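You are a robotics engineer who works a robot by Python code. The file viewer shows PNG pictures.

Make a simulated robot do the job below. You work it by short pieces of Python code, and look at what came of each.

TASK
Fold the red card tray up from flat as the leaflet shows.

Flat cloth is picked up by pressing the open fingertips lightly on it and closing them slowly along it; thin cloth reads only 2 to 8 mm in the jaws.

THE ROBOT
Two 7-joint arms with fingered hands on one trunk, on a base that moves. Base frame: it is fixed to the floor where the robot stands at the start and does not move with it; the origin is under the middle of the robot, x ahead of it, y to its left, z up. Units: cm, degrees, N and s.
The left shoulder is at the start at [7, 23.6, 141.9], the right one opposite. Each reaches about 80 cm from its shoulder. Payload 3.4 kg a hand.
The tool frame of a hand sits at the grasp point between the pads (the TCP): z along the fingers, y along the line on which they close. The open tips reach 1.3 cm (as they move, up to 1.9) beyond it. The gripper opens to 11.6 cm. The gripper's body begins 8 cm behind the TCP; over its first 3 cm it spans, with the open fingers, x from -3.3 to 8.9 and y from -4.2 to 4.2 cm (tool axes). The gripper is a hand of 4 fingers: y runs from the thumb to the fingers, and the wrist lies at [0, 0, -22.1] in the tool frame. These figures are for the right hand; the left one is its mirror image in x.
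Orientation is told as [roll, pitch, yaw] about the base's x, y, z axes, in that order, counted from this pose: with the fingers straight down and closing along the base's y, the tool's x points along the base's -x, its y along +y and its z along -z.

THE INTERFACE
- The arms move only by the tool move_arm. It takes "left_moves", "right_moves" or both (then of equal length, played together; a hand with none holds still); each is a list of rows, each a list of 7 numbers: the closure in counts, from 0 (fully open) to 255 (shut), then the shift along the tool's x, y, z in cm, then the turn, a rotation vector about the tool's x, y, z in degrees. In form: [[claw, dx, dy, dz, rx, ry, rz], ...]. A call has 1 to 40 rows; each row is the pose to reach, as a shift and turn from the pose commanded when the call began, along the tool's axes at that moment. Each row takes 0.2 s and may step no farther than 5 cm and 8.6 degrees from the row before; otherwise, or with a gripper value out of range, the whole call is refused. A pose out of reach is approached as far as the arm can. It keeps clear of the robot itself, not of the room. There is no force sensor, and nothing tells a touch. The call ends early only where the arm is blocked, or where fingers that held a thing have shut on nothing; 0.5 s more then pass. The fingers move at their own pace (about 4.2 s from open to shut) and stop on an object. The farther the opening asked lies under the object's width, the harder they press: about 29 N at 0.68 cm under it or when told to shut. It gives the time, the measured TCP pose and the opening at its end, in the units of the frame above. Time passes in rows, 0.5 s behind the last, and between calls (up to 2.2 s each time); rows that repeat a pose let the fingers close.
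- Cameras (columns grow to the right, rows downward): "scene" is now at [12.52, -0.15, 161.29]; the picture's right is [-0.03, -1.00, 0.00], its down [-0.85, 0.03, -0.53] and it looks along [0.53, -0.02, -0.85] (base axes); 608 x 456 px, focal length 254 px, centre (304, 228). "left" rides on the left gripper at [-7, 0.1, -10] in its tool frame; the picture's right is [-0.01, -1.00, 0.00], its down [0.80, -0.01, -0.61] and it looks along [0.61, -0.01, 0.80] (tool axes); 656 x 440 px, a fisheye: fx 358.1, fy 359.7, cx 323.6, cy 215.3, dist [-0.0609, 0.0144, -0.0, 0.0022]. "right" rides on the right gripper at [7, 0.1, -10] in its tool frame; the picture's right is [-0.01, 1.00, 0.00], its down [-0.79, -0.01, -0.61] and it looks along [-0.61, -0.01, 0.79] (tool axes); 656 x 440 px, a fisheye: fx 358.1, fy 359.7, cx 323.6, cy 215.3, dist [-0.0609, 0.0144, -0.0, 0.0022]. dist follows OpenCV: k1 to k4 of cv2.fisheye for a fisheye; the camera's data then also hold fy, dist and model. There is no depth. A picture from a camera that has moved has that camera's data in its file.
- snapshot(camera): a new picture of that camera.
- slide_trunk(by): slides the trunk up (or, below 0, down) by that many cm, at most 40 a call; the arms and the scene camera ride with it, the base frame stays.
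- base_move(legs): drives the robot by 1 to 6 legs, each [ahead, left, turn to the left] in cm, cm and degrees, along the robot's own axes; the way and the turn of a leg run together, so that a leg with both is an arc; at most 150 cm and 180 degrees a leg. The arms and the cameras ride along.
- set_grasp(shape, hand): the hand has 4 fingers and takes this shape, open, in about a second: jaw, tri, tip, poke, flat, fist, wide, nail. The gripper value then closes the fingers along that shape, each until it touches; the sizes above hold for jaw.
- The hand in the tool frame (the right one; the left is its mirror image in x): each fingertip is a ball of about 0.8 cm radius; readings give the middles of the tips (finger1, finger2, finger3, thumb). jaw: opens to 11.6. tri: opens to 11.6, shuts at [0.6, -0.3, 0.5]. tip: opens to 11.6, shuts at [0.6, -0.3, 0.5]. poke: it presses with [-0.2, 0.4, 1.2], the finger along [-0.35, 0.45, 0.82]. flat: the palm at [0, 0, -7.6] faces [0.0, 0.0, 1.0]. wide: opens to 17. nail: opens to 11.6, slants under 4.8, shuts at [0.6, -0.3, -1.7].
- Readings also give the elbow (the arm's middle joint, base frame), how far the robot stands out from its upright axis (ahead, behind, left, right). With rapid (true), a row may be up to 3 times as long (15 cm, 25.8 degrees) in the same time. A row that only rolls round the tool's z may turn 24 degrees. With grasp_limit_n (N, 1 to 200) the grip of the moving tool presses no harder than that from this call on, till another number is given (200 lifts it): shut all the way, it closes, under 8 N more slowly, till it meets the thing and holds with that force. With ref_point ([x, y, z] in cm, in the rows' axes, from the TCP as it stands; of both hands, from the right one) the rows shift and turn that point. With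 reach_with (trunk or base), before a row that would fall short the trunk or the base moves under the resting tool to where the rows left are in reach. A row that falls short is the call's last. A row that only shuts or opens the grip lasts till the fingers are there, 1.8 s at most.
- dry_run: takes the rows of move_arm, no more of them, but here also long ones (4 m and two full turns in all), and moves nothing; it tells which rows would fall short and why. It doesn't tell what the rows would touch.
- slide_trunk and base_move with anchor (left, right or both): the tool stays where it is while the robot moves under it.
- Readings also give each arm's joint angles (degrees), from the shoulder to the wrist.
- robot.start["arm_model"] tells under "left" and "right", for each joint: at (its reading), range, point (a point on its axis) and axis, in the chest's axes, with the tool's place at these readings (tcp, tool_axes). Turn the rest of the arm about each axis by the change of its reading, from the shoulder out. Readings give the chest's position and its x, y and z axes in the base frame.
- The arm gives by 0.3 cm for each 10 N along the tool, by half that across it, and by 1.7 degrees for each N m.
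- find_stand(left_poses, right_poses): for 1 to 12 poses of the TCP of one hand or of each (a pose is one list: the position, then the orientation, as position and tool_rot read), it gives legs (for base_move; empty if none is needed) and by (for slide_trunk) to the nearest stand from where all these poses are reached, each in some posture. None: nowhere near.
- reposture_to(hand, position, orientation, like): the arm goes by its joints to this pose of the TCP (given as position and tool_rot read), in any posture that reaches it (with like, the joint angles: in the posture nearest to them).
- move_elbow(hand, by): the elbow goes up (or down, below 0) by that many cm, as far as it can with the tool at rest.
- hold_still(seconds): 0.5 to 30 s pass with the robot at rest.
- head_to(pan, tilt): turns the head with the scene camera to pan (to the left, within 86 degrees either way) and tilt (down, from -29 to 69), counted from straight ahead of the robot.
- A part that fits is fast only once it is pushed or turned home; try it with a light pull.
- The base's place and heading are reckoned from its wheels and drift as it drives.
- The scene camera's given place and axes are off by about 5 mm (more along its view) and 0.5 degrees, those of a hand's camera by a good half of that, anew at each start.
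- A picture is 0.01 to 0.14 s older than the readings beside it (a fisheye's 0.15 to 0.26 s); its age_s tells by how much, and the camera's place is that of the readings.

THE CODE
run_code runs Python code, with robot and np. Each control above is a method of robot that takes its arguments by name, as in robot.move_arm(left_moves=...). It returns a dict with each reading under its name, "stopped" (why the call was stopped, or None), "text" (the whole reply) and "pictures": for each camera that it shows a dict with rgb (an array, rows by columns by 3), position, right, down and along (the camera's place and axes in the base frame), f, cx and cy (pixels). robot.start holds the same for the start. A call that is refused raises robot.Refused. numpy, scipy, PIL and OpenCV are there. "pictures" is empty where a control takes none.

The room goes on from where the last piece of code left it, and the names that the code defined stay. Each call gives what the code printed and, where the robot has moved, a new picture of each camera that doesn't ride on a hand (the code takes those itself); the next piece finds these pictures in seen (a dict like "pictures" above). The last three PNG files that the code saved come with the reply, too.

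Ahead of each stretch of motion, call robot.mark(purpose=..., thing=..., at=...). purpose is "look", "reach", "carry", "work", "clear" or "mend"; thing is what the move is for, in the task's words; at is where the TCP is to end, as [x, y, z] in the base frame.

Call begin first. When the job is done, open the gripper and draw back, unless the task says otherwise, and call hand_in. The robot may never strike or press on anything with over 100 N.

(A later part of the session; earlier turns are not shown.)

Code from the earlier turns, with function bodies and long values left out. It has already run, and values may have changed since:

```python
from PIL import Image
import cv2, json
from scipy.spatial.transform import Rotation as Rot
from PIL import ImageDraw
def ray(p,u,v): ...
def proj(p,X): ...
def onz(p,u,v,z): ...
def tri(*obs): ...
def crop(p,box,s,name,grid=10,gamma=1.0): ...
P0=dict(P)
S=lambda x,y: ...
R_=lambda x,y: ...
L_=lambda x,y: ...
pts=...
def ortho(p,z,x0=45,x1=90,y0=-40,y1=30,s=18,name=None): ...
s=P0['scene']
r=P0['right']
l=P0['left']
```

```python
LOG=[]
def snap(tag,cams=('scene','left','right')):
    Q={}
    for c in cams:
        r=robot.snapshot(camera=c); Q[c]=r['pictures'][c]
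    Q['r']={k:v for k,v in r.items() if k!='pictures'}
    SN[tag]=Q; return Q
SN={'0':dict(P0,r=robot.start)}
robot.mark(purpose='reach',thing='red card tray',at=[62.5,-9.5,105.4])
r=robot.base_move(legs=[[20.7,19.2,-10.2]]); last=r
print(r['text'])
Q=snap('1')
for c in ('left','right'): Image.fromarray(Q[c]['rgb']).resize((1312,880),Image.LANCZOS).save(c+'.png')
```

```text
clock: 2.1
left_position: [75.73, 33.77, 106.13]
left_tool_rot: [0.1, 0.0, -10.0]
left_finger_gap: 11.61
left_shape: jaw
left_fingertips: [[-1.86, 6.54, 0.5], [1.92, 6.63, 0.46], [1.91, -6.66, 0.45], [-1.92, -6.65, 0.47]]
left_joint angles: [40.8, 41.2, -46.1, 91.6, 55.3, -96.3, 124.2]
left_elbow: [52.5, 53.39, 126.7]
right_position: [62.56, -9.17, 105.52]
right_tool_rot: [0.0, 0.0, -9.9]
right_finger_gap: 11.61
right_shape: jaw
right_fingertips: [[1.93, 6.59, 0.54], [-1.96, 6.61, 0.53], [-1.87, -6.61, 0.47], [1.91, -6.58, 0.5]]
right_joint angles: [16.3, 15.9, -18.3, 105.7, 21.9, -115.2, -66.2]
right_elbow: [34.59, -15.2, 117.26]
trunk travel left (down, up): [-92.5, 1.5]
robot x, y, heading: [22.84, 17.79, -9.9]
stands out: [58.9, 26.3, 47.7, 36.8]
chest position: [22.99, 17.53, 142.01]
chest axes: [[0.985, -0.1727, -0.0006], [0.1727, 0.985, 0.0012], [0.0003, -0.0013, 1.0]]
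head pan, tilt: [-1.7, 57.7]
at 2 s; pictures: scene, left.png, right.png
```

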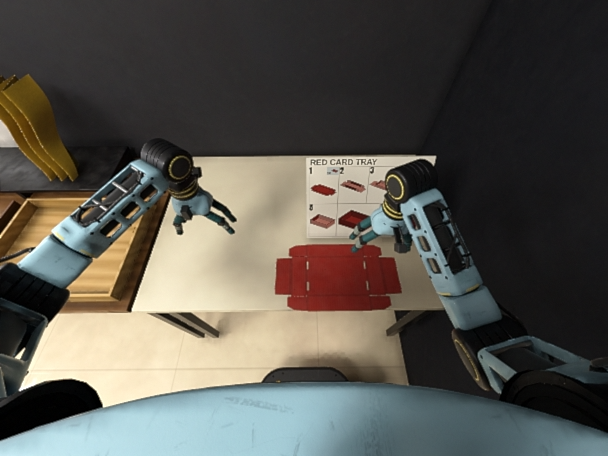

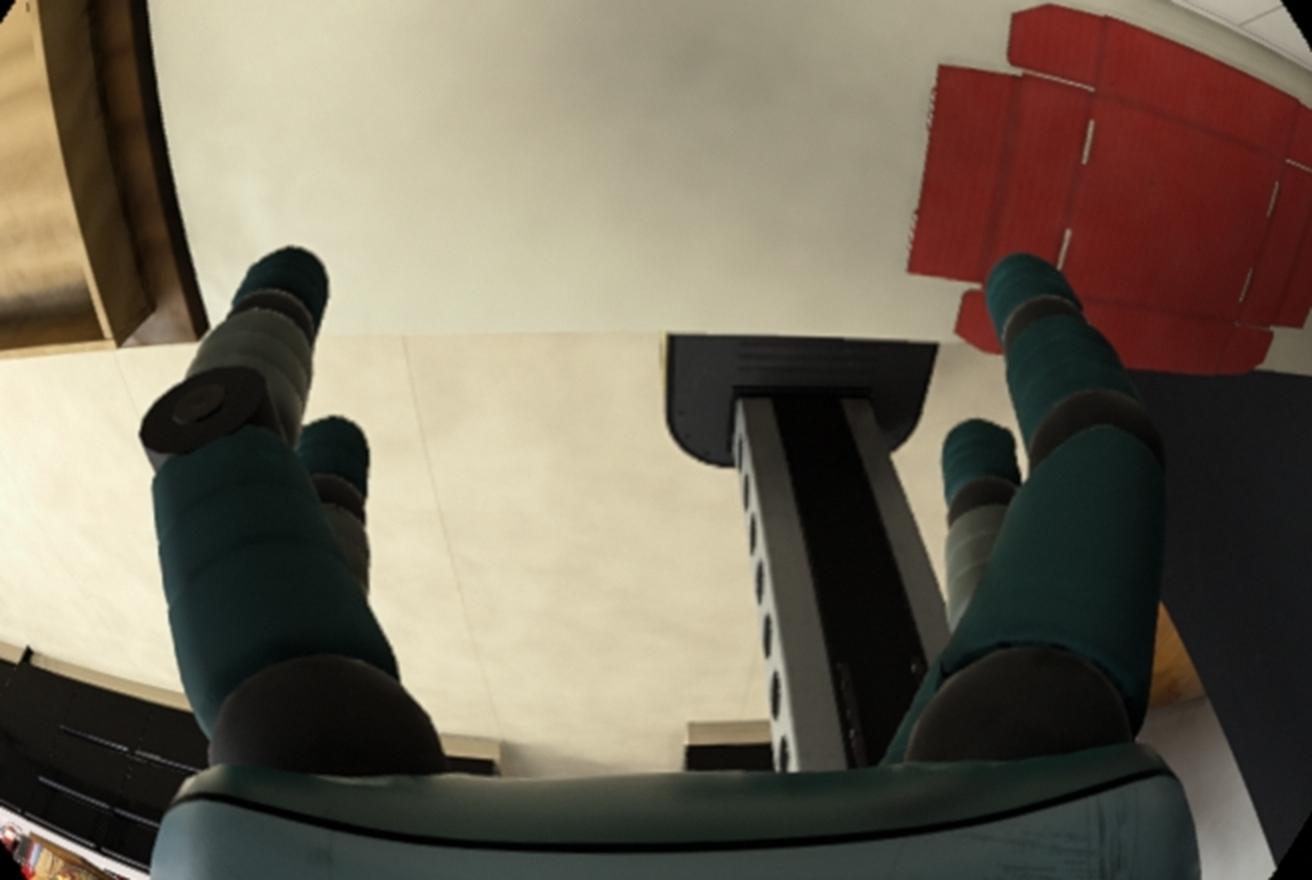

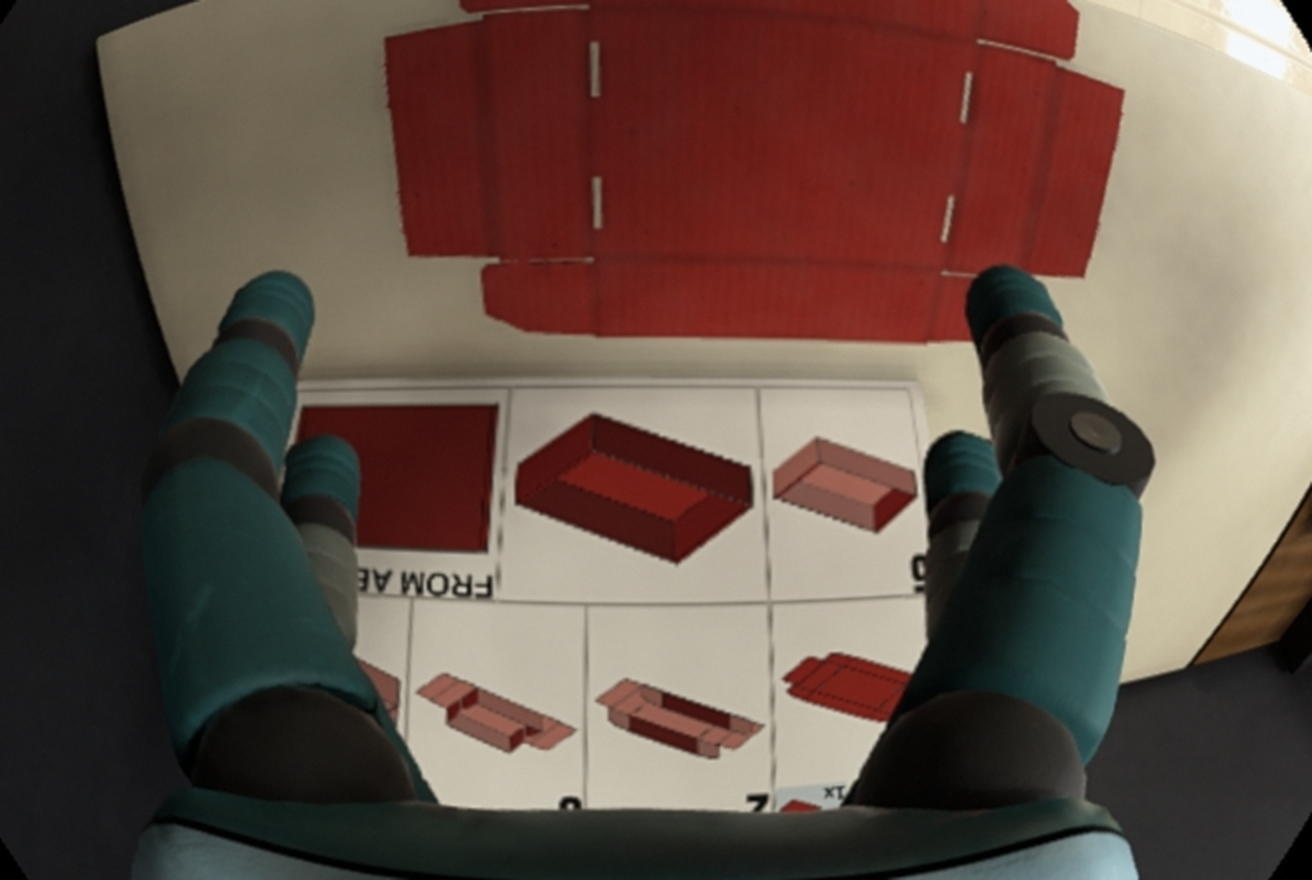

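```python
robot.mark(purpose='reach',thing='red card tray',at=[62.5,-9.2,86.5])
r=robot.slide_trunk(by=-19); last=r
print(r['text'])
Q=snap('2')
for c in ('left','right'): Image.fromarray(Q[c]['rgb']).resize((1312,880),Image.LANCZOS).save(c+'.png')
```

```text
clock: 4.9
left_position: [75.99, 33.93, 87.09]
left_tool_rot: [0.0, 0.1, -10.0]
left_finger_gap: 11.61
left_shape: jaw
left_fingertips: [[-1.86, 6.54, 0.5], [1.92, 6.63, 0.46], [1.91, -6.66, 0.45], [-1.92, -6.65, 0.47]]
left_joint angles: [41.0, 41.2, -46.1, 91.4, 55.3, -96.2, 124.2]
left_elbow: [52.36, 53.48, 107.55]
right_position: [62.85, -9.08, 86.37]
right_tool_rot: [0.0, 0.1, -9.9]
right_finger_gap: 11.61
right_shape: jaw
right_fingertips: [[1.93, 6.59, 0.54], [-1.96, 6.61, 0.53], [-1.87, -6.61, 0.47], [1.91, -6.58, 0.5]]
right_joint angles: [16.5, 15.8, -18.3, 105.5, 21.9, -115.3, -66.2]
right_elbow: [34.73, -14.88, 98.14]
trunk travel left (down, up): [-73.5, 20.5]
robot x, y, heading: [22.85, 17.8, -9.9]
stands out: [59.1, 26.3, 47.9, 36.6]
chest position: [23.36, 17.82, 122.78]
chest axes: [[0.985, -0.1726, -0.0028], [0.1726, 0.985, -0.0004], [0.0028, 0.0, 1.0]]
head pan, tilt: [-1.7, 57.7]
at 5 s; pictures: scene, left.png, right.png
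```

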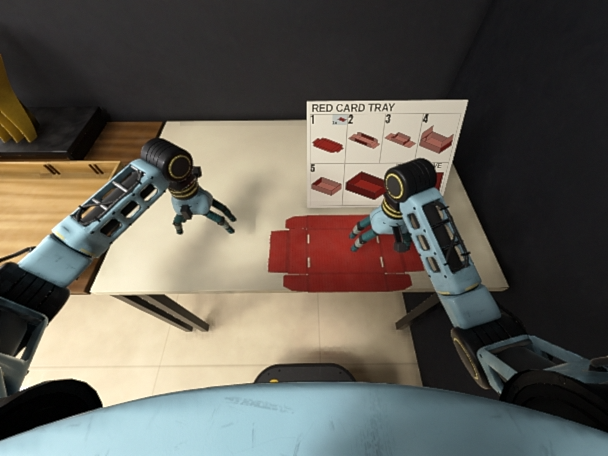

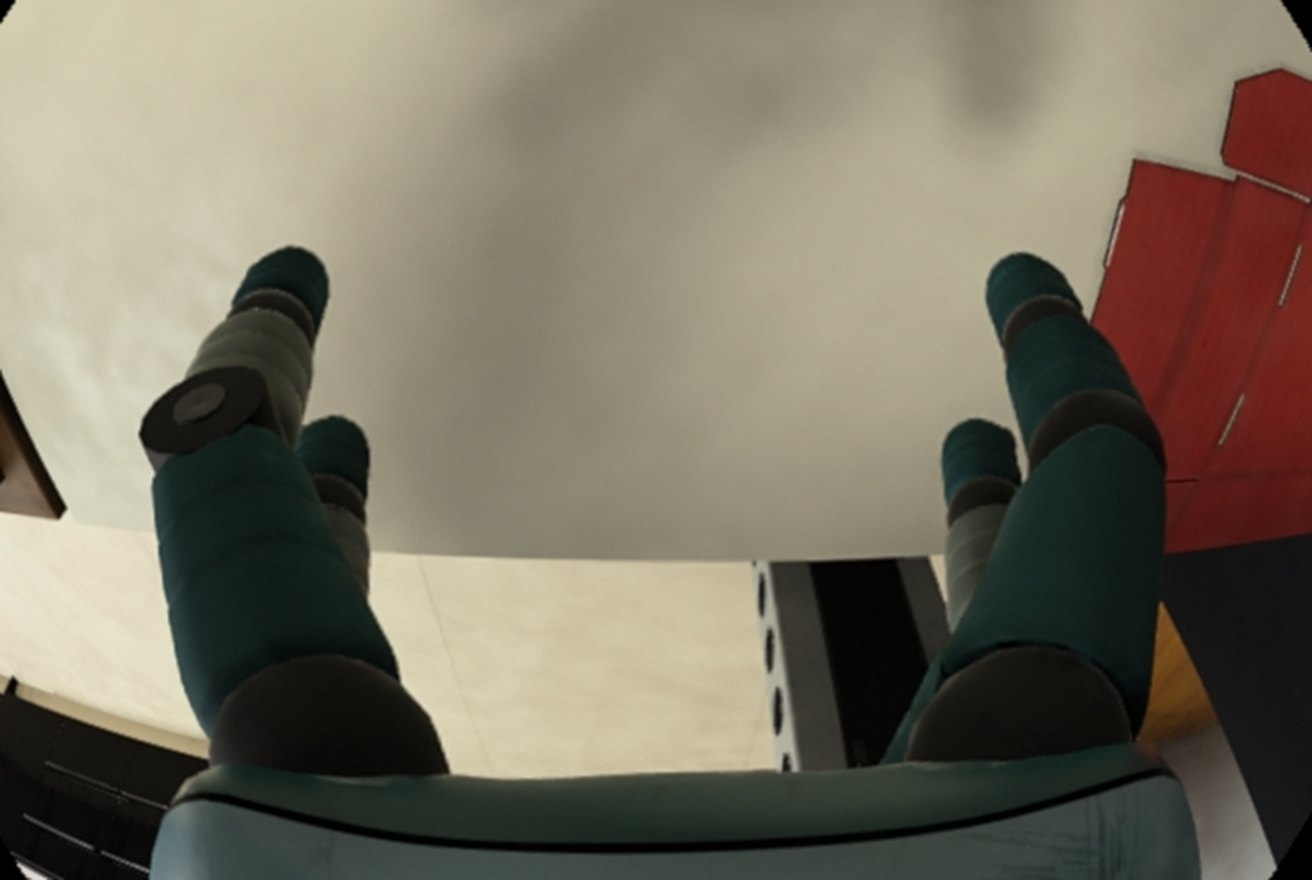

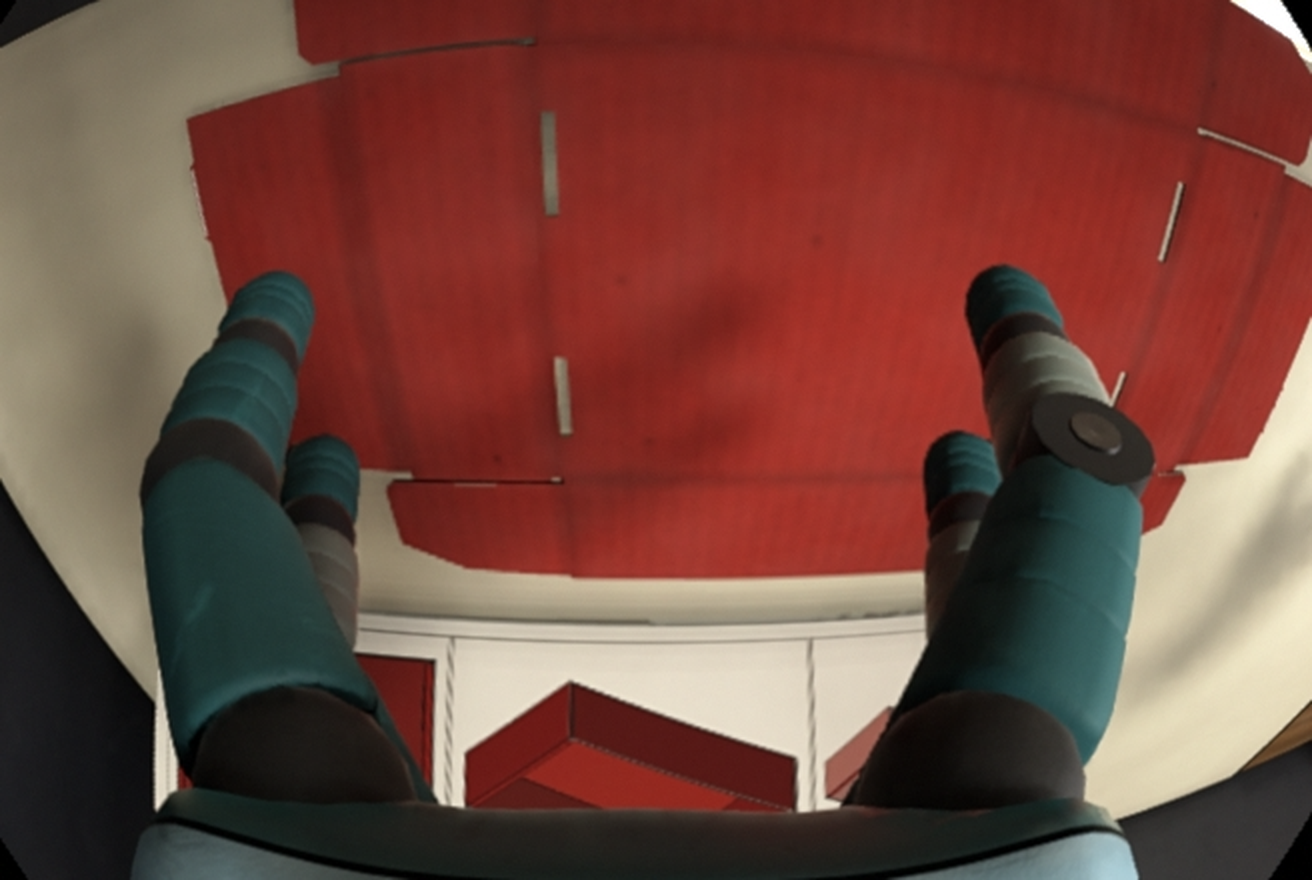

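```python
crop(SN['2']['left'],(535,20,656,170),8,'a.png',gamma=.7)
crop(SN['2']['right'],(80,0,300,130),6,'b.png',gamma=.7)
crop(SN['2']['right'],(160,165,320,300),8,'c.png',gamma=.7)
```

```text
at 5 s; pictures: a.png, b.png, c.png
```

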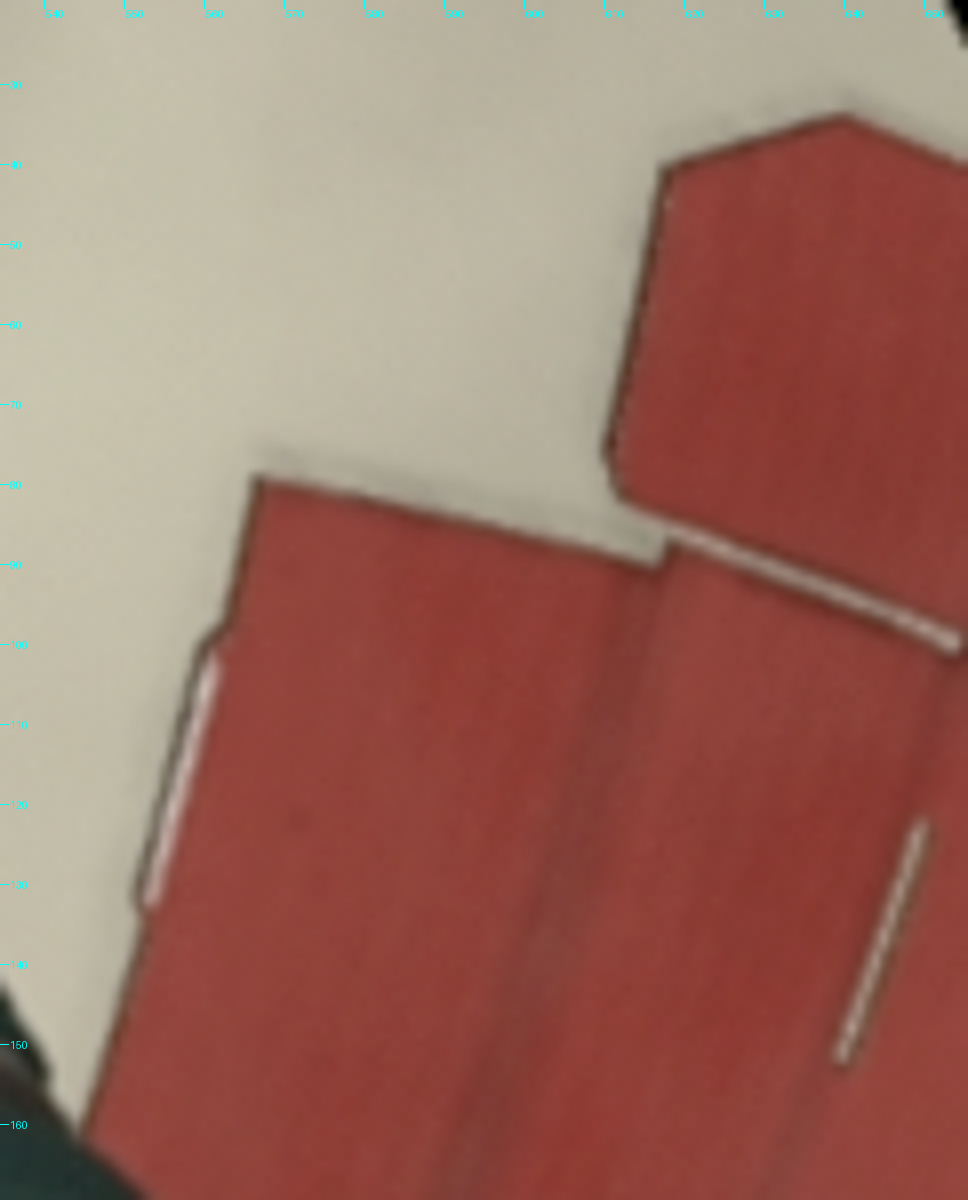

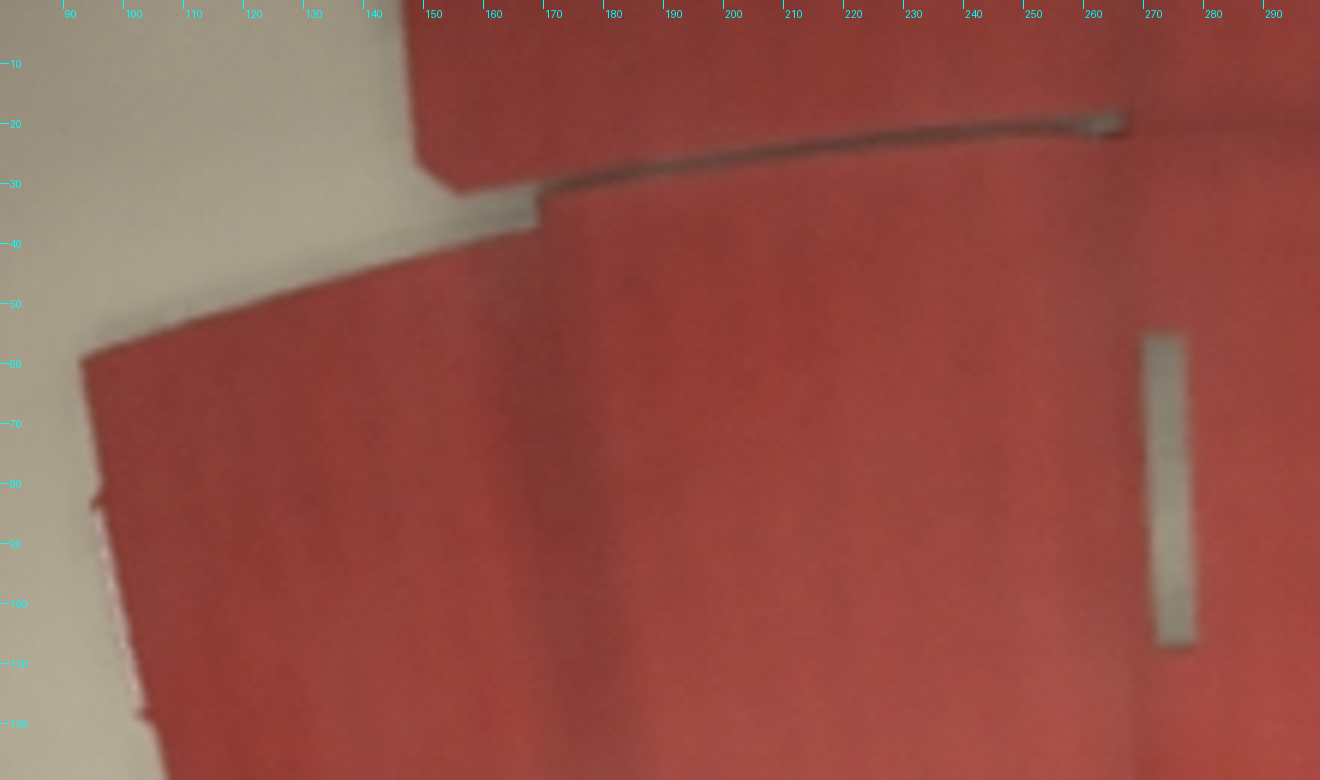

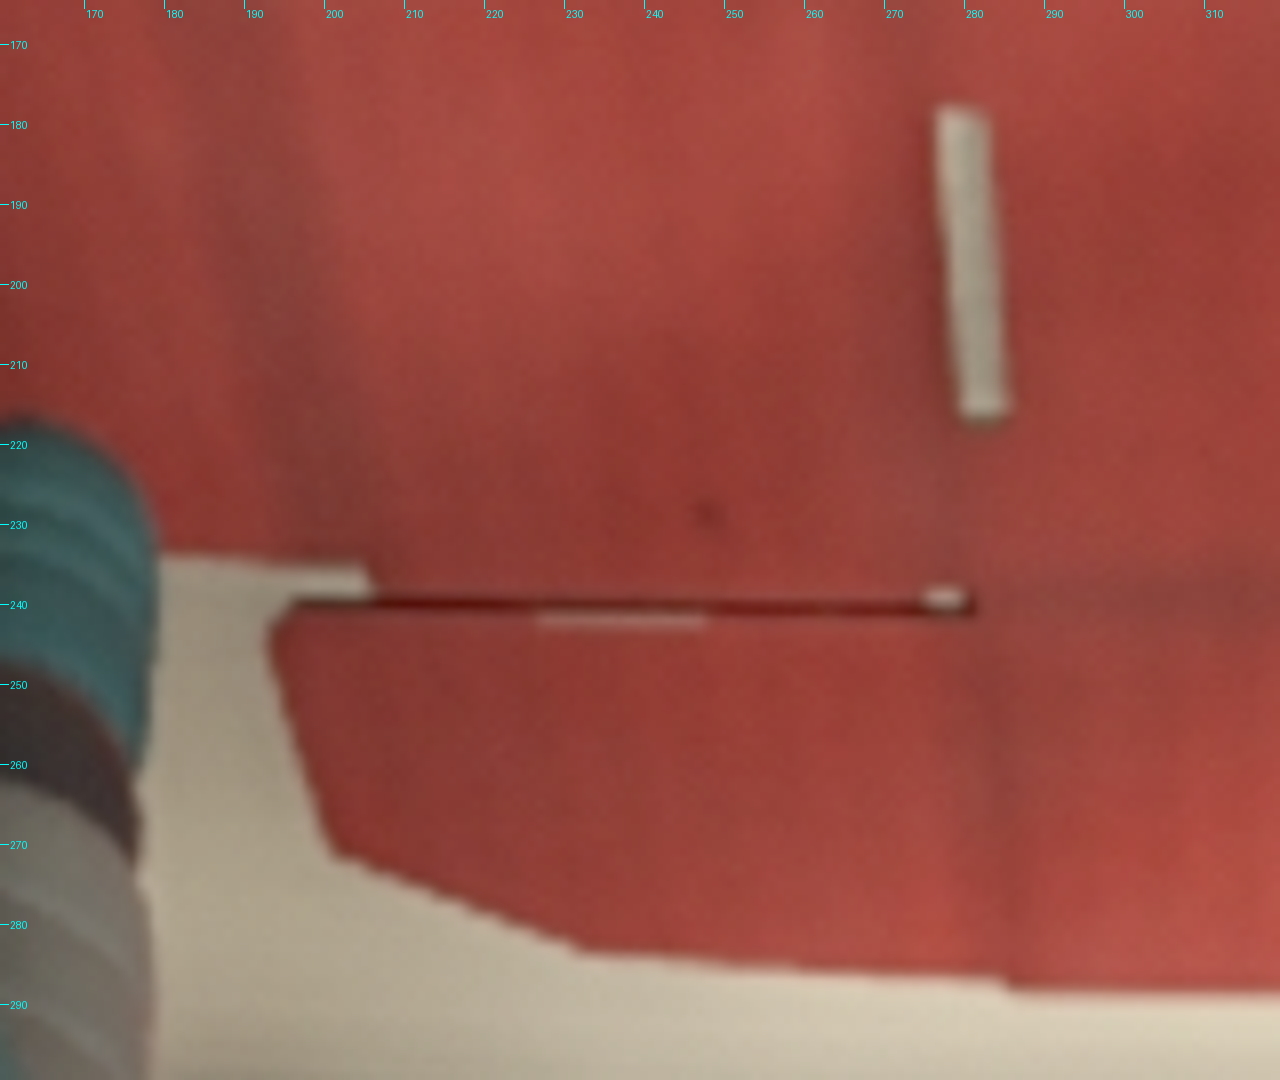

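```python
from scipy.optimize import least_squares
# feature: (kind, sx (+far), sy (+left))
OB={('2','right'):[('so',-1,-1,548,112),('si',-1,-1,552,215),('si',1,-1,561,357),('so',1,-1,566,436),('so',-1,1,1181,183),('si',-1,1,1162,262),('si',1,1,1123,373),('c',-1,-1,536,41),('c',1,-1,562,481),('c',-1,1,1198,130),('in',-1,-1,187,119),('in',1,1,1249,457),('st',-1,-1,339,75),('st',1,-1,411,472),('st',1,1,1178,465),('st',-1,1,1284,173),('ea',1,-1,402,543),('eb',1,-1,466,568),('w',1,-1,572,577)],
('1','right'):[('so',-1,-1,594,42),('si',-1,-1,595,97),('si',1,-1,597,177),('so',1,-1,598,228),('so',-1,1,969,72),('si',-1,1,964,123),('si',1,1,950,196),('so',1,1,945,242),('c',-1,-1,589,7),('c',1,-1,594,260),('c',-1,1,978,41),('c',1,1,942,273),('in',-1,-1,385,38),('in',1,-1,408,255),('in',-1,1,1124,90),('in',1,1,1085,277),('ea',1,-1,485,313),('eb',1,-1,528,331),('w',1,-1,598,337),('w',1,1,925,343)],
('1','left'):[('so',1,1,1092,120),('si',1,1,1085,164),('si',-1,1,1068,229),('so',1,-1,1277,182),('si',1,-1,1269,217),('si',-1,-1,1251,269),('so',-1,-1,1242,302),('c',1,1,1094,89),('c',1,-1,1286,160),('c',-1,-1,1236,324),('in',1,1,939,65),('in',-1,1,907,271),('in',-1,-1,1302,327),('ea',1,1,1012,14),('eb',1,1,1051,4),('w',1,1,1108,16),('w',1,-1,1298,98)],
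('2','left'):[('in',1,1,1135,159),('so',1,1,1301,245),('si',1,1,1281,307),('si',-1,1,1244,394),('so',-1,1,1221,445),('ea',1,1,1237,81),('eb',1,1,1281,68),('st',1,1,1235,181)]}
kinds=['so','si','c','in','st','ea','eb','w']
k0=np.array([[5.3,10.2],[2.3,10.2],[7.15,10.5],[6.6,21.3],[6.8,15.8],[10.5,17.2],[12,15],[12.2,10.5]])
def corr(p,e):
    M=np.stack([p['right'],p['down'],p['along']],1); U,_,Vt=np.linalg.svd(M); M=U@Vt
    q=dict(p); q['position']=np.array(p['position'])+M@e[:3]; M2=M@Rot.from_rotvec(np.radians(e[3:6])).as_matrix()
    q['right'],q['down'],q['along']=M2.T; return q
def Rz(a): return Rot.from_euler('z',a,degrees=True).as_matrix()
def Rx(a): return Rot.from_euler('x',a,degrees=True).as_matrix()
def Ry(a): return Rot.from_euler('y',a,degrees=True).as_matrix()
def res(x):
    c=x[:3];yaw=x[3];kk=x[4:20].reshape(8,2);E={'right':x[20:26],'left':x[26:32]};o=[]
    for (t,cam),L in OB.items():
        p=corr(SN[t][cam],E[cam]); 
        if t=='1': p['position']=p['position']+x[32:35]
        X=np.array([[kk[kinds.index(k)][0]*sx,kk[kinds.index(k)][1]*sy,0] for k,sx,sy,u,v in L])@Rz(yaw).T+c
        o+=list(((proj(p,X)-np.array([[u/2-.5,v/2-.5] for *_,u,v in L]))/.5).ravel())
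    for e in E.values(): o+=list(e[:3]/.25)+list(e[3:]/.25)
    o+=list(x[32:35]/.1)
    return np.array(o)
sol=least_squares(res,np.r_[65.9,-2.3,77.8,-10,k0.ravel(),np.zeros(15)])
x=sol.x;print(x[:4],dict(zip(kinds,x[4:20].reshape(8,2))),x[20:],np.std(sol.fun),sep='\n')
print(np.sqrt(np.diag(np.linalg.inv(sol.jac.T@sol.jac)))[:4])
R0=np.diag([-1.,1,-1])
def pose(r,h): return np.array(r[h+'_position'],float),Rot.from_euler('xyz',r[h+'_tool_rot'],degrees=True).as_matrix()@R0
for h,e in (('right',x[20:26]),('left',x[26:32])):
    p=SN['2'][h];t,M=pose(SN['2']['r'],h)
    im=Image.fromarray(p['rgb']).resize((1312,880),Image.LANCZOS);d=ImageDraw.Draw(im)
    for q,col in((p,'yellow'),(corr(p,e),'cyan')):
      for f in SN['2']['r'][h+'_fingertips']:
        C=t+M@f; n=C-q['position'];n/=np.linalg.norm(n);a=np.cross(n,[0,0,1]);a/=np.linalg.norm(a);b=np.cross(n,a)
        uv=(proj(q,[C+.8*(a*np.cos(k)+b*np.sin(k)) for k in np.linspace(0,6.3,30)])+.5)*2
        d.line([tuple(z) for z in uv],fill=col)
    im.save(h+'.png')
crop(SN['2']['scene'],(260,205,430,300),8,'a.png')
```

```text
[ 66.21  -2.39  77.41 -10.62]
{'so': array([ 5.34, 10.27]), 'si': array([ 2.32, 10.26]), 'c': array([ 7.35, 10.53]), 'in': array([ 6.63, 21.64]), 'st': array([ 6.99, 16.1 ]), 'ea': array([10.74, 17.3 ]), 'eb': array([12.04, 14.79]), 'w': array([12.45, 10.47])}
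[-0.32 -0.28  0.15  0.06  0.19 -0.12 -0.32  0.06 -0.31  0.1  -0.36  0.
  0.25  0.   -0.14]
0.8169015801968659
[0.18 0.19 0.2  0.17]
Traceback (most recent call last):
  File "code9", line 33, in <module>
    p=SN['2'][h];t,M=pose(SN['2']['r'],h)
                     ~~~~^^^^^^^^^^^^^^^^
  File "code9", line 31, in pose
    def pose(r,h): return np.array(r[h+'_position'],float),Rot.from_euler('xyz',r[h+'_tool_rot'],degrees=True).as_matrix()@R0
                                   ~^^^^^^^^^^^^^^^
KeyError: 'right_position'
at 5 s; pictures: none, as the robot has not moved
```

```python
print(SN['2']['r'])
SN['2']['r']=last
def snap(tag,cams=('scene','left','right')):
    Q={}
    for c in cams:
        r=robot.snapshot(camera=c); Q[c]=r['pictures'][c]
    Q['r']={k:v for k,v in last.items() if k!='pictures'}
    SN[tag]=Q; return Q
for h,e in (('right',x[20:26]),('left',x[26:32])):
    p=SN['2'][h];t,M=pose(SN['2']['r'],h)
    print(h,M.T@(p['position']-t))
    im=Image.fromarray(p['rgb']).resize((1312,880),Image.LANCZOS);d=ImageDraw.Draw(im)
    for q,col in ((p,'yellow'),(corr(p,e),'cyan')):
      for f in SN['2']['r'][h+'_fingertips']:
        C=t+M@f; n=C-q['position'];n/=np.linalg.norm(n);a=np.cross(n,[0,0,1]);a/=np.linalg.norm(a);b=np.cross(n,a)
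        uv=(proj(q,[C+.8*(a*np.cos(k)+b*np.sin(k)) for k in np.linspace(0,6.3,30)])+.5)*2
        d.line([tuple(z) for z in uv],fill=col)
    im.save(h+'.png')
crop(SN['2']['scene'],(260,205,430,300),8,'a.png')
```

```text
{'stopped': None, 'text': 'taken', 'taken': ''}
right [  6.89  -0.04 -10.07]
left [-6.97  0.03 -9.89]
at 5 s; pictures: right.png, left.png, a.png
```

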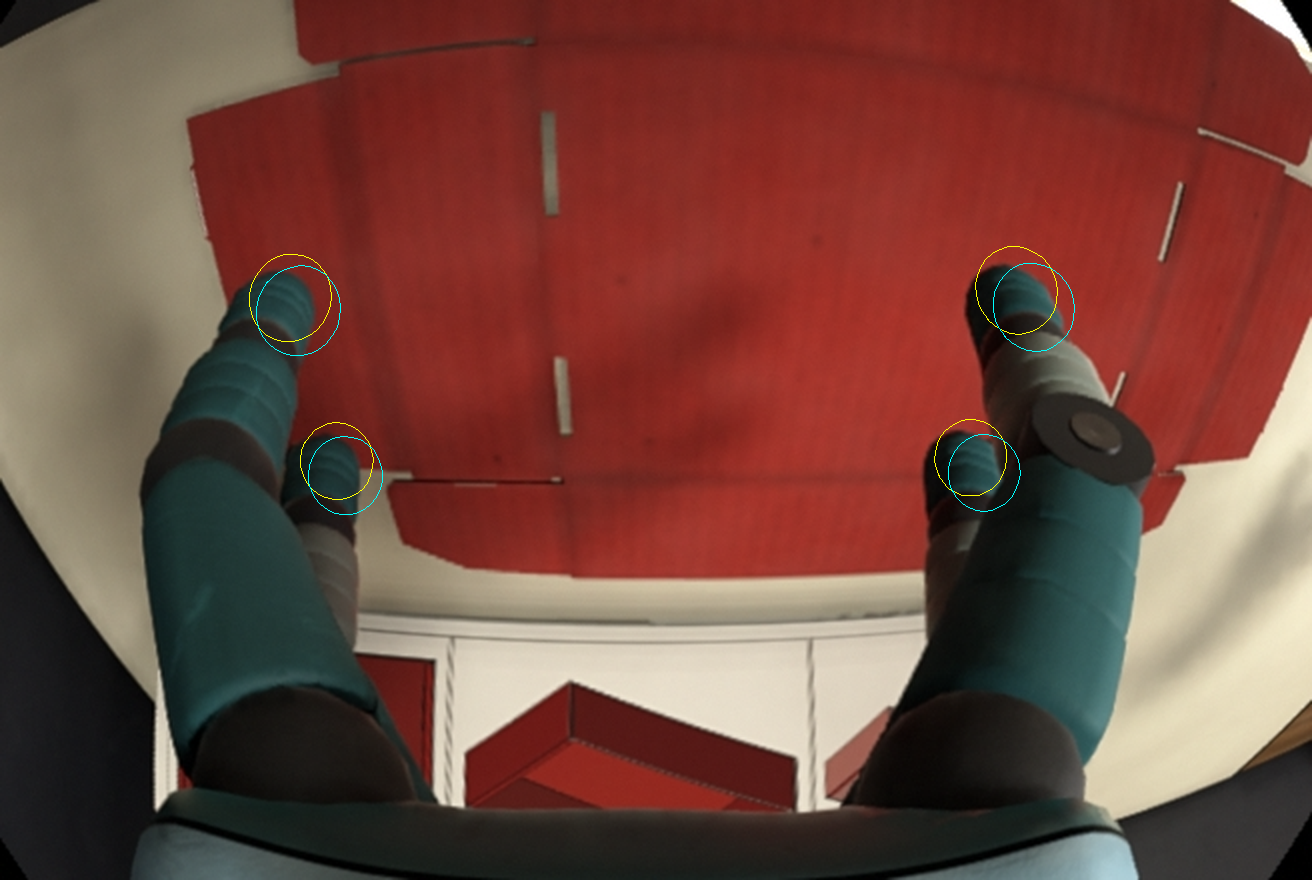

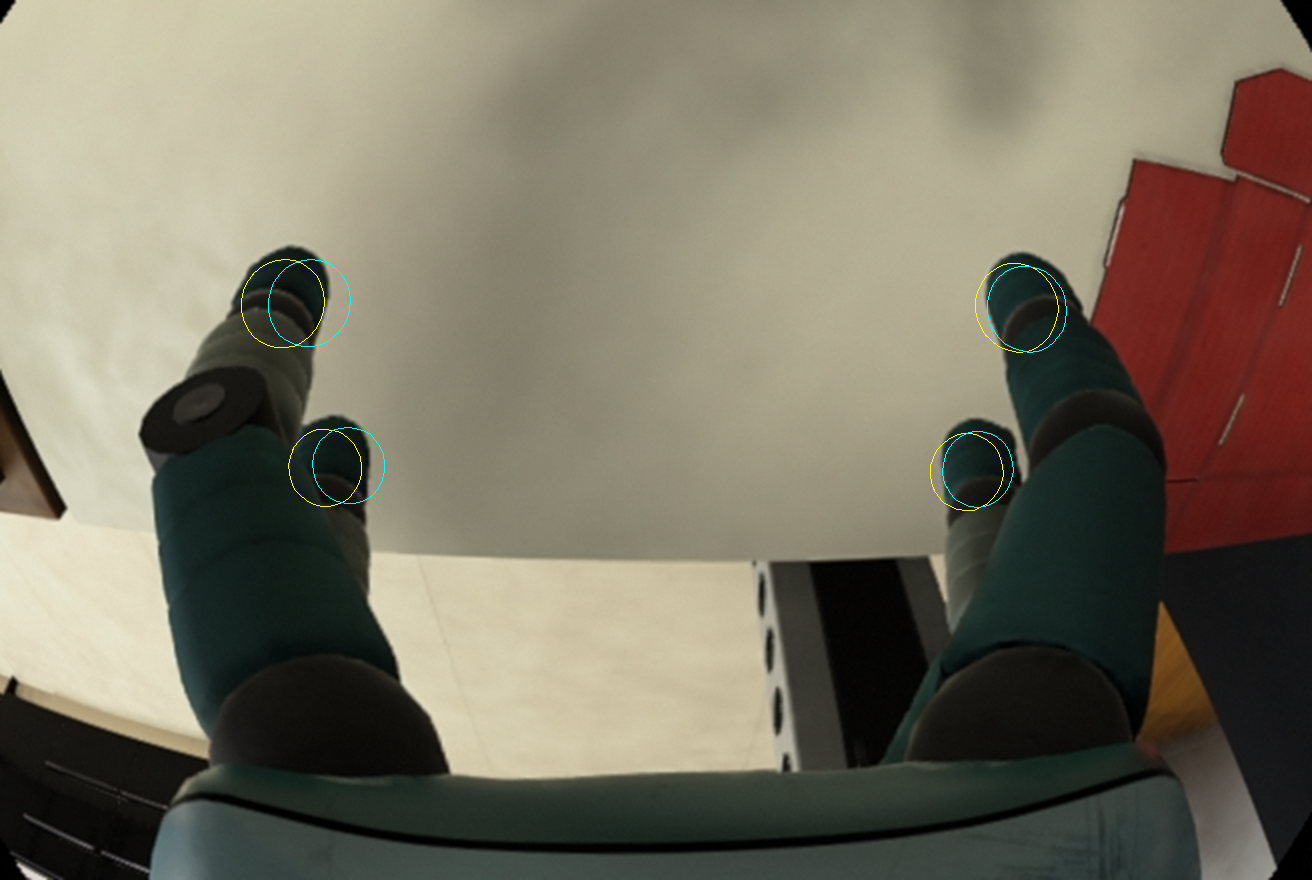

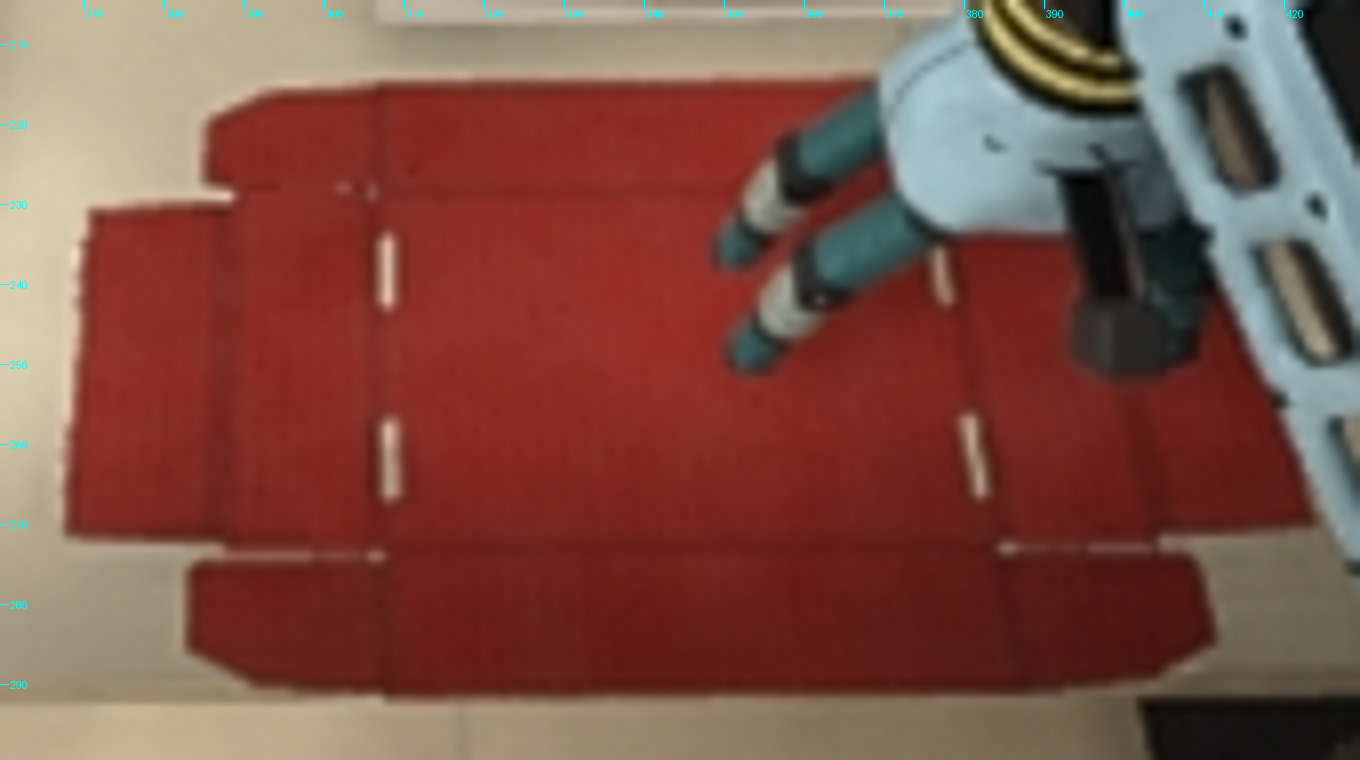

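```python
FT={'right':[(1006,309),(959,470),(324,474),(273,315)],'left':[(287,290),(333,454),(979,457),(1028,297)]}
sc=lambda x,y:((260+x/8)*2,(205+y/8)*2)
OB[('2','scene')]=[('so',1,1,*sc(387,233)),('si',1,1,*sc(388,311)),('si',-1,1,*sc(390,417)),('so',-1,1,*sc(392,502)),('si',1,-1,*sc(947,305)),('si',-1,-1,*sc(968,413)),('so',-1,-1,*sc(983,498)),('c',-1,1,*sc(385,555)),('c',-1,-1,*sc(999,548)),('in',1,1,*sc(89,211)),('in',-1,1,*sc(65,537)),('in',-1,-1,*sc(1317,525)),('ea',-1,1,*sc(186,649)),('ea',-1,-1,*sc(1217,642)),('ea',1,1,*sc(206,124)),('w',-1,1,*sc(385,701)),('w',1,1,*sc(376,82))]
views=list(OB)
def res(x):
    c=x[:3];yaw=x[3];kk=x[4:20].reshape(8,2);E={'right':x[20:26],'left':x[26:32],'scene':x[32:38]};o=[]
    for i,((t,cam),L) in enumerate(OB.items()):
        n=x[38+6*i:44+6*i]
        p=corr(SN[t][cam],E[cam]+n); o+=list(n[:3]/.1)+list(n[3:]/.1)
        X=np.array([[kk[kinds.index(k)][0]*sx,kk[kinds.index(k)][1]*sy,0] for k,sx,sy,u,v in L])@Rz(yaw).T+c
        o+=list(((proj(p,X)-np.array([[u/2-.5,v/2-.5] for *_,u,v in L]))/.5).ravel())
    for h in FT:
        t,M=pose(SN['2']['r'],h)
        o+=list(((proj(corr(SN['2'][h],E[h]),t+np.array(SN['2']['r'][h+'_fingertips'])@M.T)-(np.array(FT[h])/2-.5))/2.5).ravel())
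    for k,e in E.items(): s_=.5 if k=='scene' else .28; o+=list(e/s_)
    return np.array(o)
sol=least_squares(res,np.r_[65.9,-2.3,77.8,-10,k0.ravel(),np.zeros(18+6*len(OB))])
x=sol.x;print(x[:4],dict(zip(kinds,x[4:20].reshape(8,2))),x[20:].reshape(-1,6),np.std(sol.fun),sep='\n')
print(np.sqrt(np.diag(np.linalg.inv(sol.jac.T@sol.jac)))[:4])
E={'right':x[20:26],'left':x[26:32],'scene':x[32:38]}
c0=x[:3].copy();yaw0=x[3]
zt=c0[2]-.13
for t,cam,uvs in [('2','left',[(400,553),(600,559),(850,560),(1170,553),(1300,535)]),('1','left',[(670,334),(800,338),(935,344),(1300,376)]),('2','scene',[sc(10,683),sc(1300,676),(184,586),(1014,573)]),('1','right',[(98,40),(200,6)])]:
    print(t,cam,[Rz(-yaw0)@(onz(corr(SN[t][cam],E[cam]),u/2-.5,v/2-.5,zt)-c0) for u,v in uvs])
```

```text
[ 65.96  -1.95  77.91 -10.66]
{'so': array([ 5.26, 10.14]), 'si': array([ 2.29, 10.14]), 'c': array([ 7.24, 10.41]), 'in': array([ 6.53, 21.36]), 'st': array([ 6.89, 15.88]), 'ea': array([10.55, 17.06]), 'eb': array([11.84, 14.59]), 'w': array([12.27, 10.34])}
[[ 0.2  -0.27  0.05  0.13  0.26 -0.06]
 [-0.2   0.27  0.09  0.12 -0.14  0.17]
 [-0.03 -0.13 -0.43  0.16 -0.35 -0.36]
 [-0.09  0.   -0.2   0.04  0.06  0.03]
 [-0.01 -0.03  0.21 -0.02 -0.06 -0.04]
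 [-0.18 -0.16  0.02  0.04 -0.05 -0.05]
 [ 0.08  0.15 -0.04 -0.01  0.02  0.08]
 [-0.   -0.01 -0.02  0.01 -0.01 -0.01]]
0.6827970787734317
[0.08 0.08 0.11 0.14]
2 left [array([-11.25,  47.4 ,  -0.13]), array([-11.12,  38.97,  -0.13]), array([-11.24,  28.72,  -0.13]), array([-12.32,   9.43,  -0.13]), array([-12.28,  -4.42,  -0.13])]
1 left [array([-11.88,  35.55,  -0.13]), array([-11.91,  27.36,  -0.13]), array([-11.88,  17.97,  -0.13]), array([-11.75, -25.19,  -0.13])]
2 scene [array([-11.55,  22.75,  -0.13]), array([-11.73, -19.51,  -0.13]), array([-11.82,  66.8 ,  -0.13]), array([-11.14, -41.98,  -0.13])]
1 right [array([-11.36, -42.13,  -0.13]), array([-11.15, -33.25,  -0.13])]
at 5 s; pictures: none, as the robot has not moved
```

```python
from scipy.spatial.transform import Slerp, RotationSpline
from scipy.interpolate import PchipInterpolator
TR=Rz(-10.4); TO=c0+Rz(yaw0)@[-11.8,0,-.13]
W=lambda p:np.array(p,float)@TR.T+TO
Tt=lambda p:(np.array(p,float)-TO)@TR
def tpose(r,h):
    t,M=pose(r,h); return Tt(t),TR.T@M
def ori(yaw=0,rx=0,ry=0,rz=0): return Rz(rz)@Ry(ry)@Rx(rx)@Rz(yaw)@R0
CMD={h:[*tpose(last,h),11.6] for h in ('left','right')}
cnt=lambda g:float(np.clip(255*(1-g/11.6),0,255))
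def path(h,wps,start=None):
    # wps: (n rows, pos, R, gap); None keeps the value
    cur=list(start or CMD[h]); ts=[0];ps=[cur[0]];Rs=[cur[1]];gs=[cur[2]]
    for n,p,M,g in wps:
        ts.append(ts[-1]+n);ps.append(ps[-1] if p is None else np.array(p,float));Rs.append(Rs[-1] if M is None else M);gs.append(gs[-1] if g is None else g)
    tt=np.arange(1,ts[-1]+1)
    Pp=PchipInterpolator([-1]+ts+[ts[-1]+1],[ps[0]]+ps+[ps[-1]])(tt)
    Rr=Slerp(ts,Rot.from_matrix(Rs))(tt).as_matrix(); G=np.interp(tt,ts,gs)
    return [[Pp[i],Rr[i],G[i]] for i in range(len(tt))]
def rows(h,tr):
    p0,M0,_=CMD[h]
    return [[cnt(g),*map(float,M0.T@(p-p0)),*map(float,Rot.from_matrix(M0.T@M).as_rotvec(degrees=True))] for p,M,g in tr]
def args(L,R):
    n=max(len(L or []),len(R or []));a={}
    if L: a['left_moves']=rows('left',L+[L[-1]]*(n-len(L)))
    if R: a['right_moves']=rows('right',R+[R[-1]]*(n-len(R)))
    return a
def dry(L=None,R=None):
    r=robot.dry_run(**args(L,R)); print('DRY',r['text']); return r
def tips(r,h):
    t,M=tpose(r,h); return t+np.array(r[h+'_fingertips'])@M.T
def rep(r):
    print('t',r['clock'],'stopped',r['stopped'],'trunk',r['trunk travel left (down, up)'])
    for h in ('left','right'):
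        t,M=tpose(r,h)
        print(h,'pos',t,'err',t-CMD[h][0],'rot err',Rot.from_matrix(M@CMD[h][1].T).as_rotvec(degrees=True),'gap',r[h+'_finger_gap'],'elbow',Tt(r[h+'_elbow']),'\n  J',r[h+'_joint angles'],'\n  tips',np.round(tips(r,h),2).tolist(),'\n  tool',r[h+'_fingertips'])
def go(L=None,R=None,**kw):
    global last
    r=robot.move_arm(**args(L,R),**kw); last=r
    if L: CMD['left']=list(L[-1])
    if R: CMD['right']=list(R[-1])
    LOG.append(({k:v for k,v in r.items() if k!='pictures'},{h:list(CMD[h]) for h in CMD}))
    rep(r)
    if r['stopped']: print(r['text'])
    return r
def cam(tag,c):
    q=corr(SN[tag][c],E[c]); q['position']=Tt(q['position'])
    for k in ('right','down','along'): q[k]=TR.T@q[k]
    return q
def show(tag,box=(190,170,430,350),s=5.5):
    Q=snap(tag)
    for c in ('left','right'): Image.fromarray((255*(Q[c]['rgb']/255.)**.75).astype(np.uint8)).resize((1312,880),Image.LANCZOS).save(c+'.png')
    crop(Q['scene'],box,s,'scene.png',gamma=.75)
rep(last)
# knuckle places in the tool frame
q=cam('2','right');t,M=tpose(last,'right')
for nm,u,v,xx in (('pip',1096,432,2.95),('dip',1024,352,1.9),('thumb pip',222,482,1.9),('thumb base',298,785,1.9)):
    o,d=ray(q,u/2,v/2);o=M.T@(o-t);d=M.T@d;print(nm,o+d*(xx-o[0])/d[0])
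YC=12
dry(R=[[np.array(p,float),M,4.5] for p,M in [((8.85,-5,3),ori(90)),((1,YC-5,1.4),ori(90)),((.5,YC-5,1.6),ori(90,0,-18)),((5,YC-5,1.4),ori(90)),((4,YC-13,3),ori(90)),((-2,YC-20,-1),ori(0,30)),((4,YC-10,3),ori(0))]])
dry(L=[[np.array(p,float),M,6] for p,M in [((13,YC+8,9),ori(-90,-28,20)),((12,YC+5,4),ori(-90,-28,20)),((-6,YC+5,1),ori(-90,-28,-35)),((4,YC+13,3),ori(-90)),((-2,YC+20,-1),ori(0,-30)),((4,YC+10,3),ori(0))]])
```

```text
t 4.9 stopped None trunk [-73.5, 20.5]
left pos [15.19 37.05  9.31] err [0. 0. 0.] rot err [0. 0. 0.] gap 11.61 elbow [-11.58  52.01  29.77] 
  J [41.0, 41.2, -46.1, 91.4, 55.3, -96.2, 124.2] 
  tips [[17.01, 43.6, 8.81], [13.23, 43.66, 8.86], [13.33, 30.37, 8.87], [17.16, 30.41, 8.84]] 
  tool [[-1.86, 6.54, 0.5], [1.92, 6.63, 0.46], [1.91, -6.66, 0.45], [-1.92, -6.65, 0.47]]
right pos [10.03 -7.63  8.59] err [0. 0. 0.] rot err [0. 0. 0.] gap 11.61 elbow [-16.58 -18.41  20.36] 
  J [16.5, 15.8, -18.3, 105.5, 21.9, -115.3, -66.2] 
  tips [[8.04, -1.06, 8.06], [11.93, -1.0, 8.06], [11.96, -14.22, 8.12], [8.18, -14.23, 8.1]] 
  tool [[1.93, 6.59, 0.54], [-1.96, 6.61, 0.53], [-1.87, -6.61, 0.47], [1.91, -6.58, 0.5]]
pip [ 2.95  5.17 -4.52]
dip [ 1.9   6.17 -1.06]
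thumb pip [ 1.9  -5.26 -4.07]
thumb base [ 1.9  -2.76 -7.84]
DRY every row is in reach
right fingertips at the last pose, as now bent (base frame): [[57.9, 8.3, 80.4], [61.7, 7.6, 80.4], [59.3, -5.4, 80.4], [55.5, -4.7, 80.4]]
DRY every row is in reach
left fingertips at the last pose, as now bent (base frame): [[65.3, 27.2, 80.2], [61.5, 27.9, 80.2], [59.2, 14.9, 80.2], [62.9, 14.2, 80.2]]
at 5 s; pictures: scene
```

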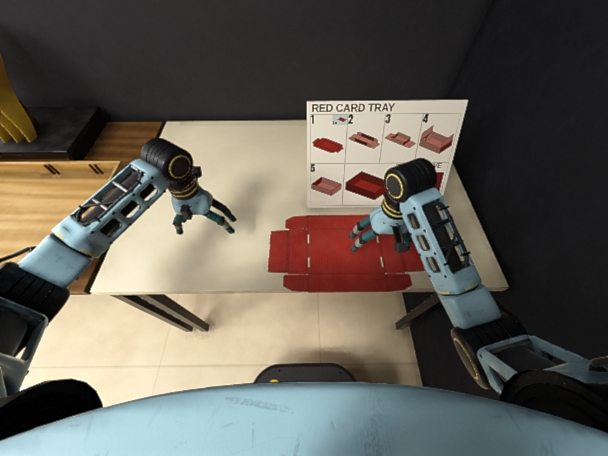

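```python
Rr=path('right',[(12,(8.9,-4.5,2.6),ori(90),4.5)])
Ll=path('left',[(12,(15,YC+12,10),ori(-90,-28,20),6.0)])
robot.mark(purpose='reach',thing='red card tray',at=W(Rr[-1][0]).tolist())
go(Ll,Rr); show('3')
```

```text
t 8.8 stopped None trunk [-73.5, 20.5]
left pos [15.01 23.89 10.03] err [ 0.01 -0.11  0.03] rot err [-0.02 -0.01 -0.01] gap 5.99 elbow [-6.62 45.32 29.42] 
  J [48.0, 25.3, -46.7, 66.3, 81.3, -95.7, 32.4] 
  tips [[18.81, 22.02, 9.23], [18.17, 25.33, 7.54], [11.02, 25.37, 10.15], [11.59, 21.96, 11.7]] 
  tool [[-1.9, 3.84, 0.4], [1.87, 3.82, 0.44], [1.9, -3.8, 0.41], [-1.89, -3.79, 0.56]]
right pos [ 8.97 -4.65  2.65] err [ 0.07 -0.15  0.05] rot err [-0.1  0.2 -0.2] gap 4.43 elbow [-14.94 -23.67  23.08] 
  J [23.1, 29.5, -41.7, 100.2, 37.2, -97.7, -137.9] 
  tips [[5.96, -6.5, 2.26], [6.01, -2.73, 2.24], [12.01, -2.76, 2.16], [11.84, -6.5, 2.18]] 
  tool [[1.86, 3.0, 0.41], [-1.91, 2.96, 0.42], [-1.9, -3.04, 0.48], [1.84, -2.88, 0.47]]
at 9 s; pictures: scene, left.png, right.png, scene.png
```

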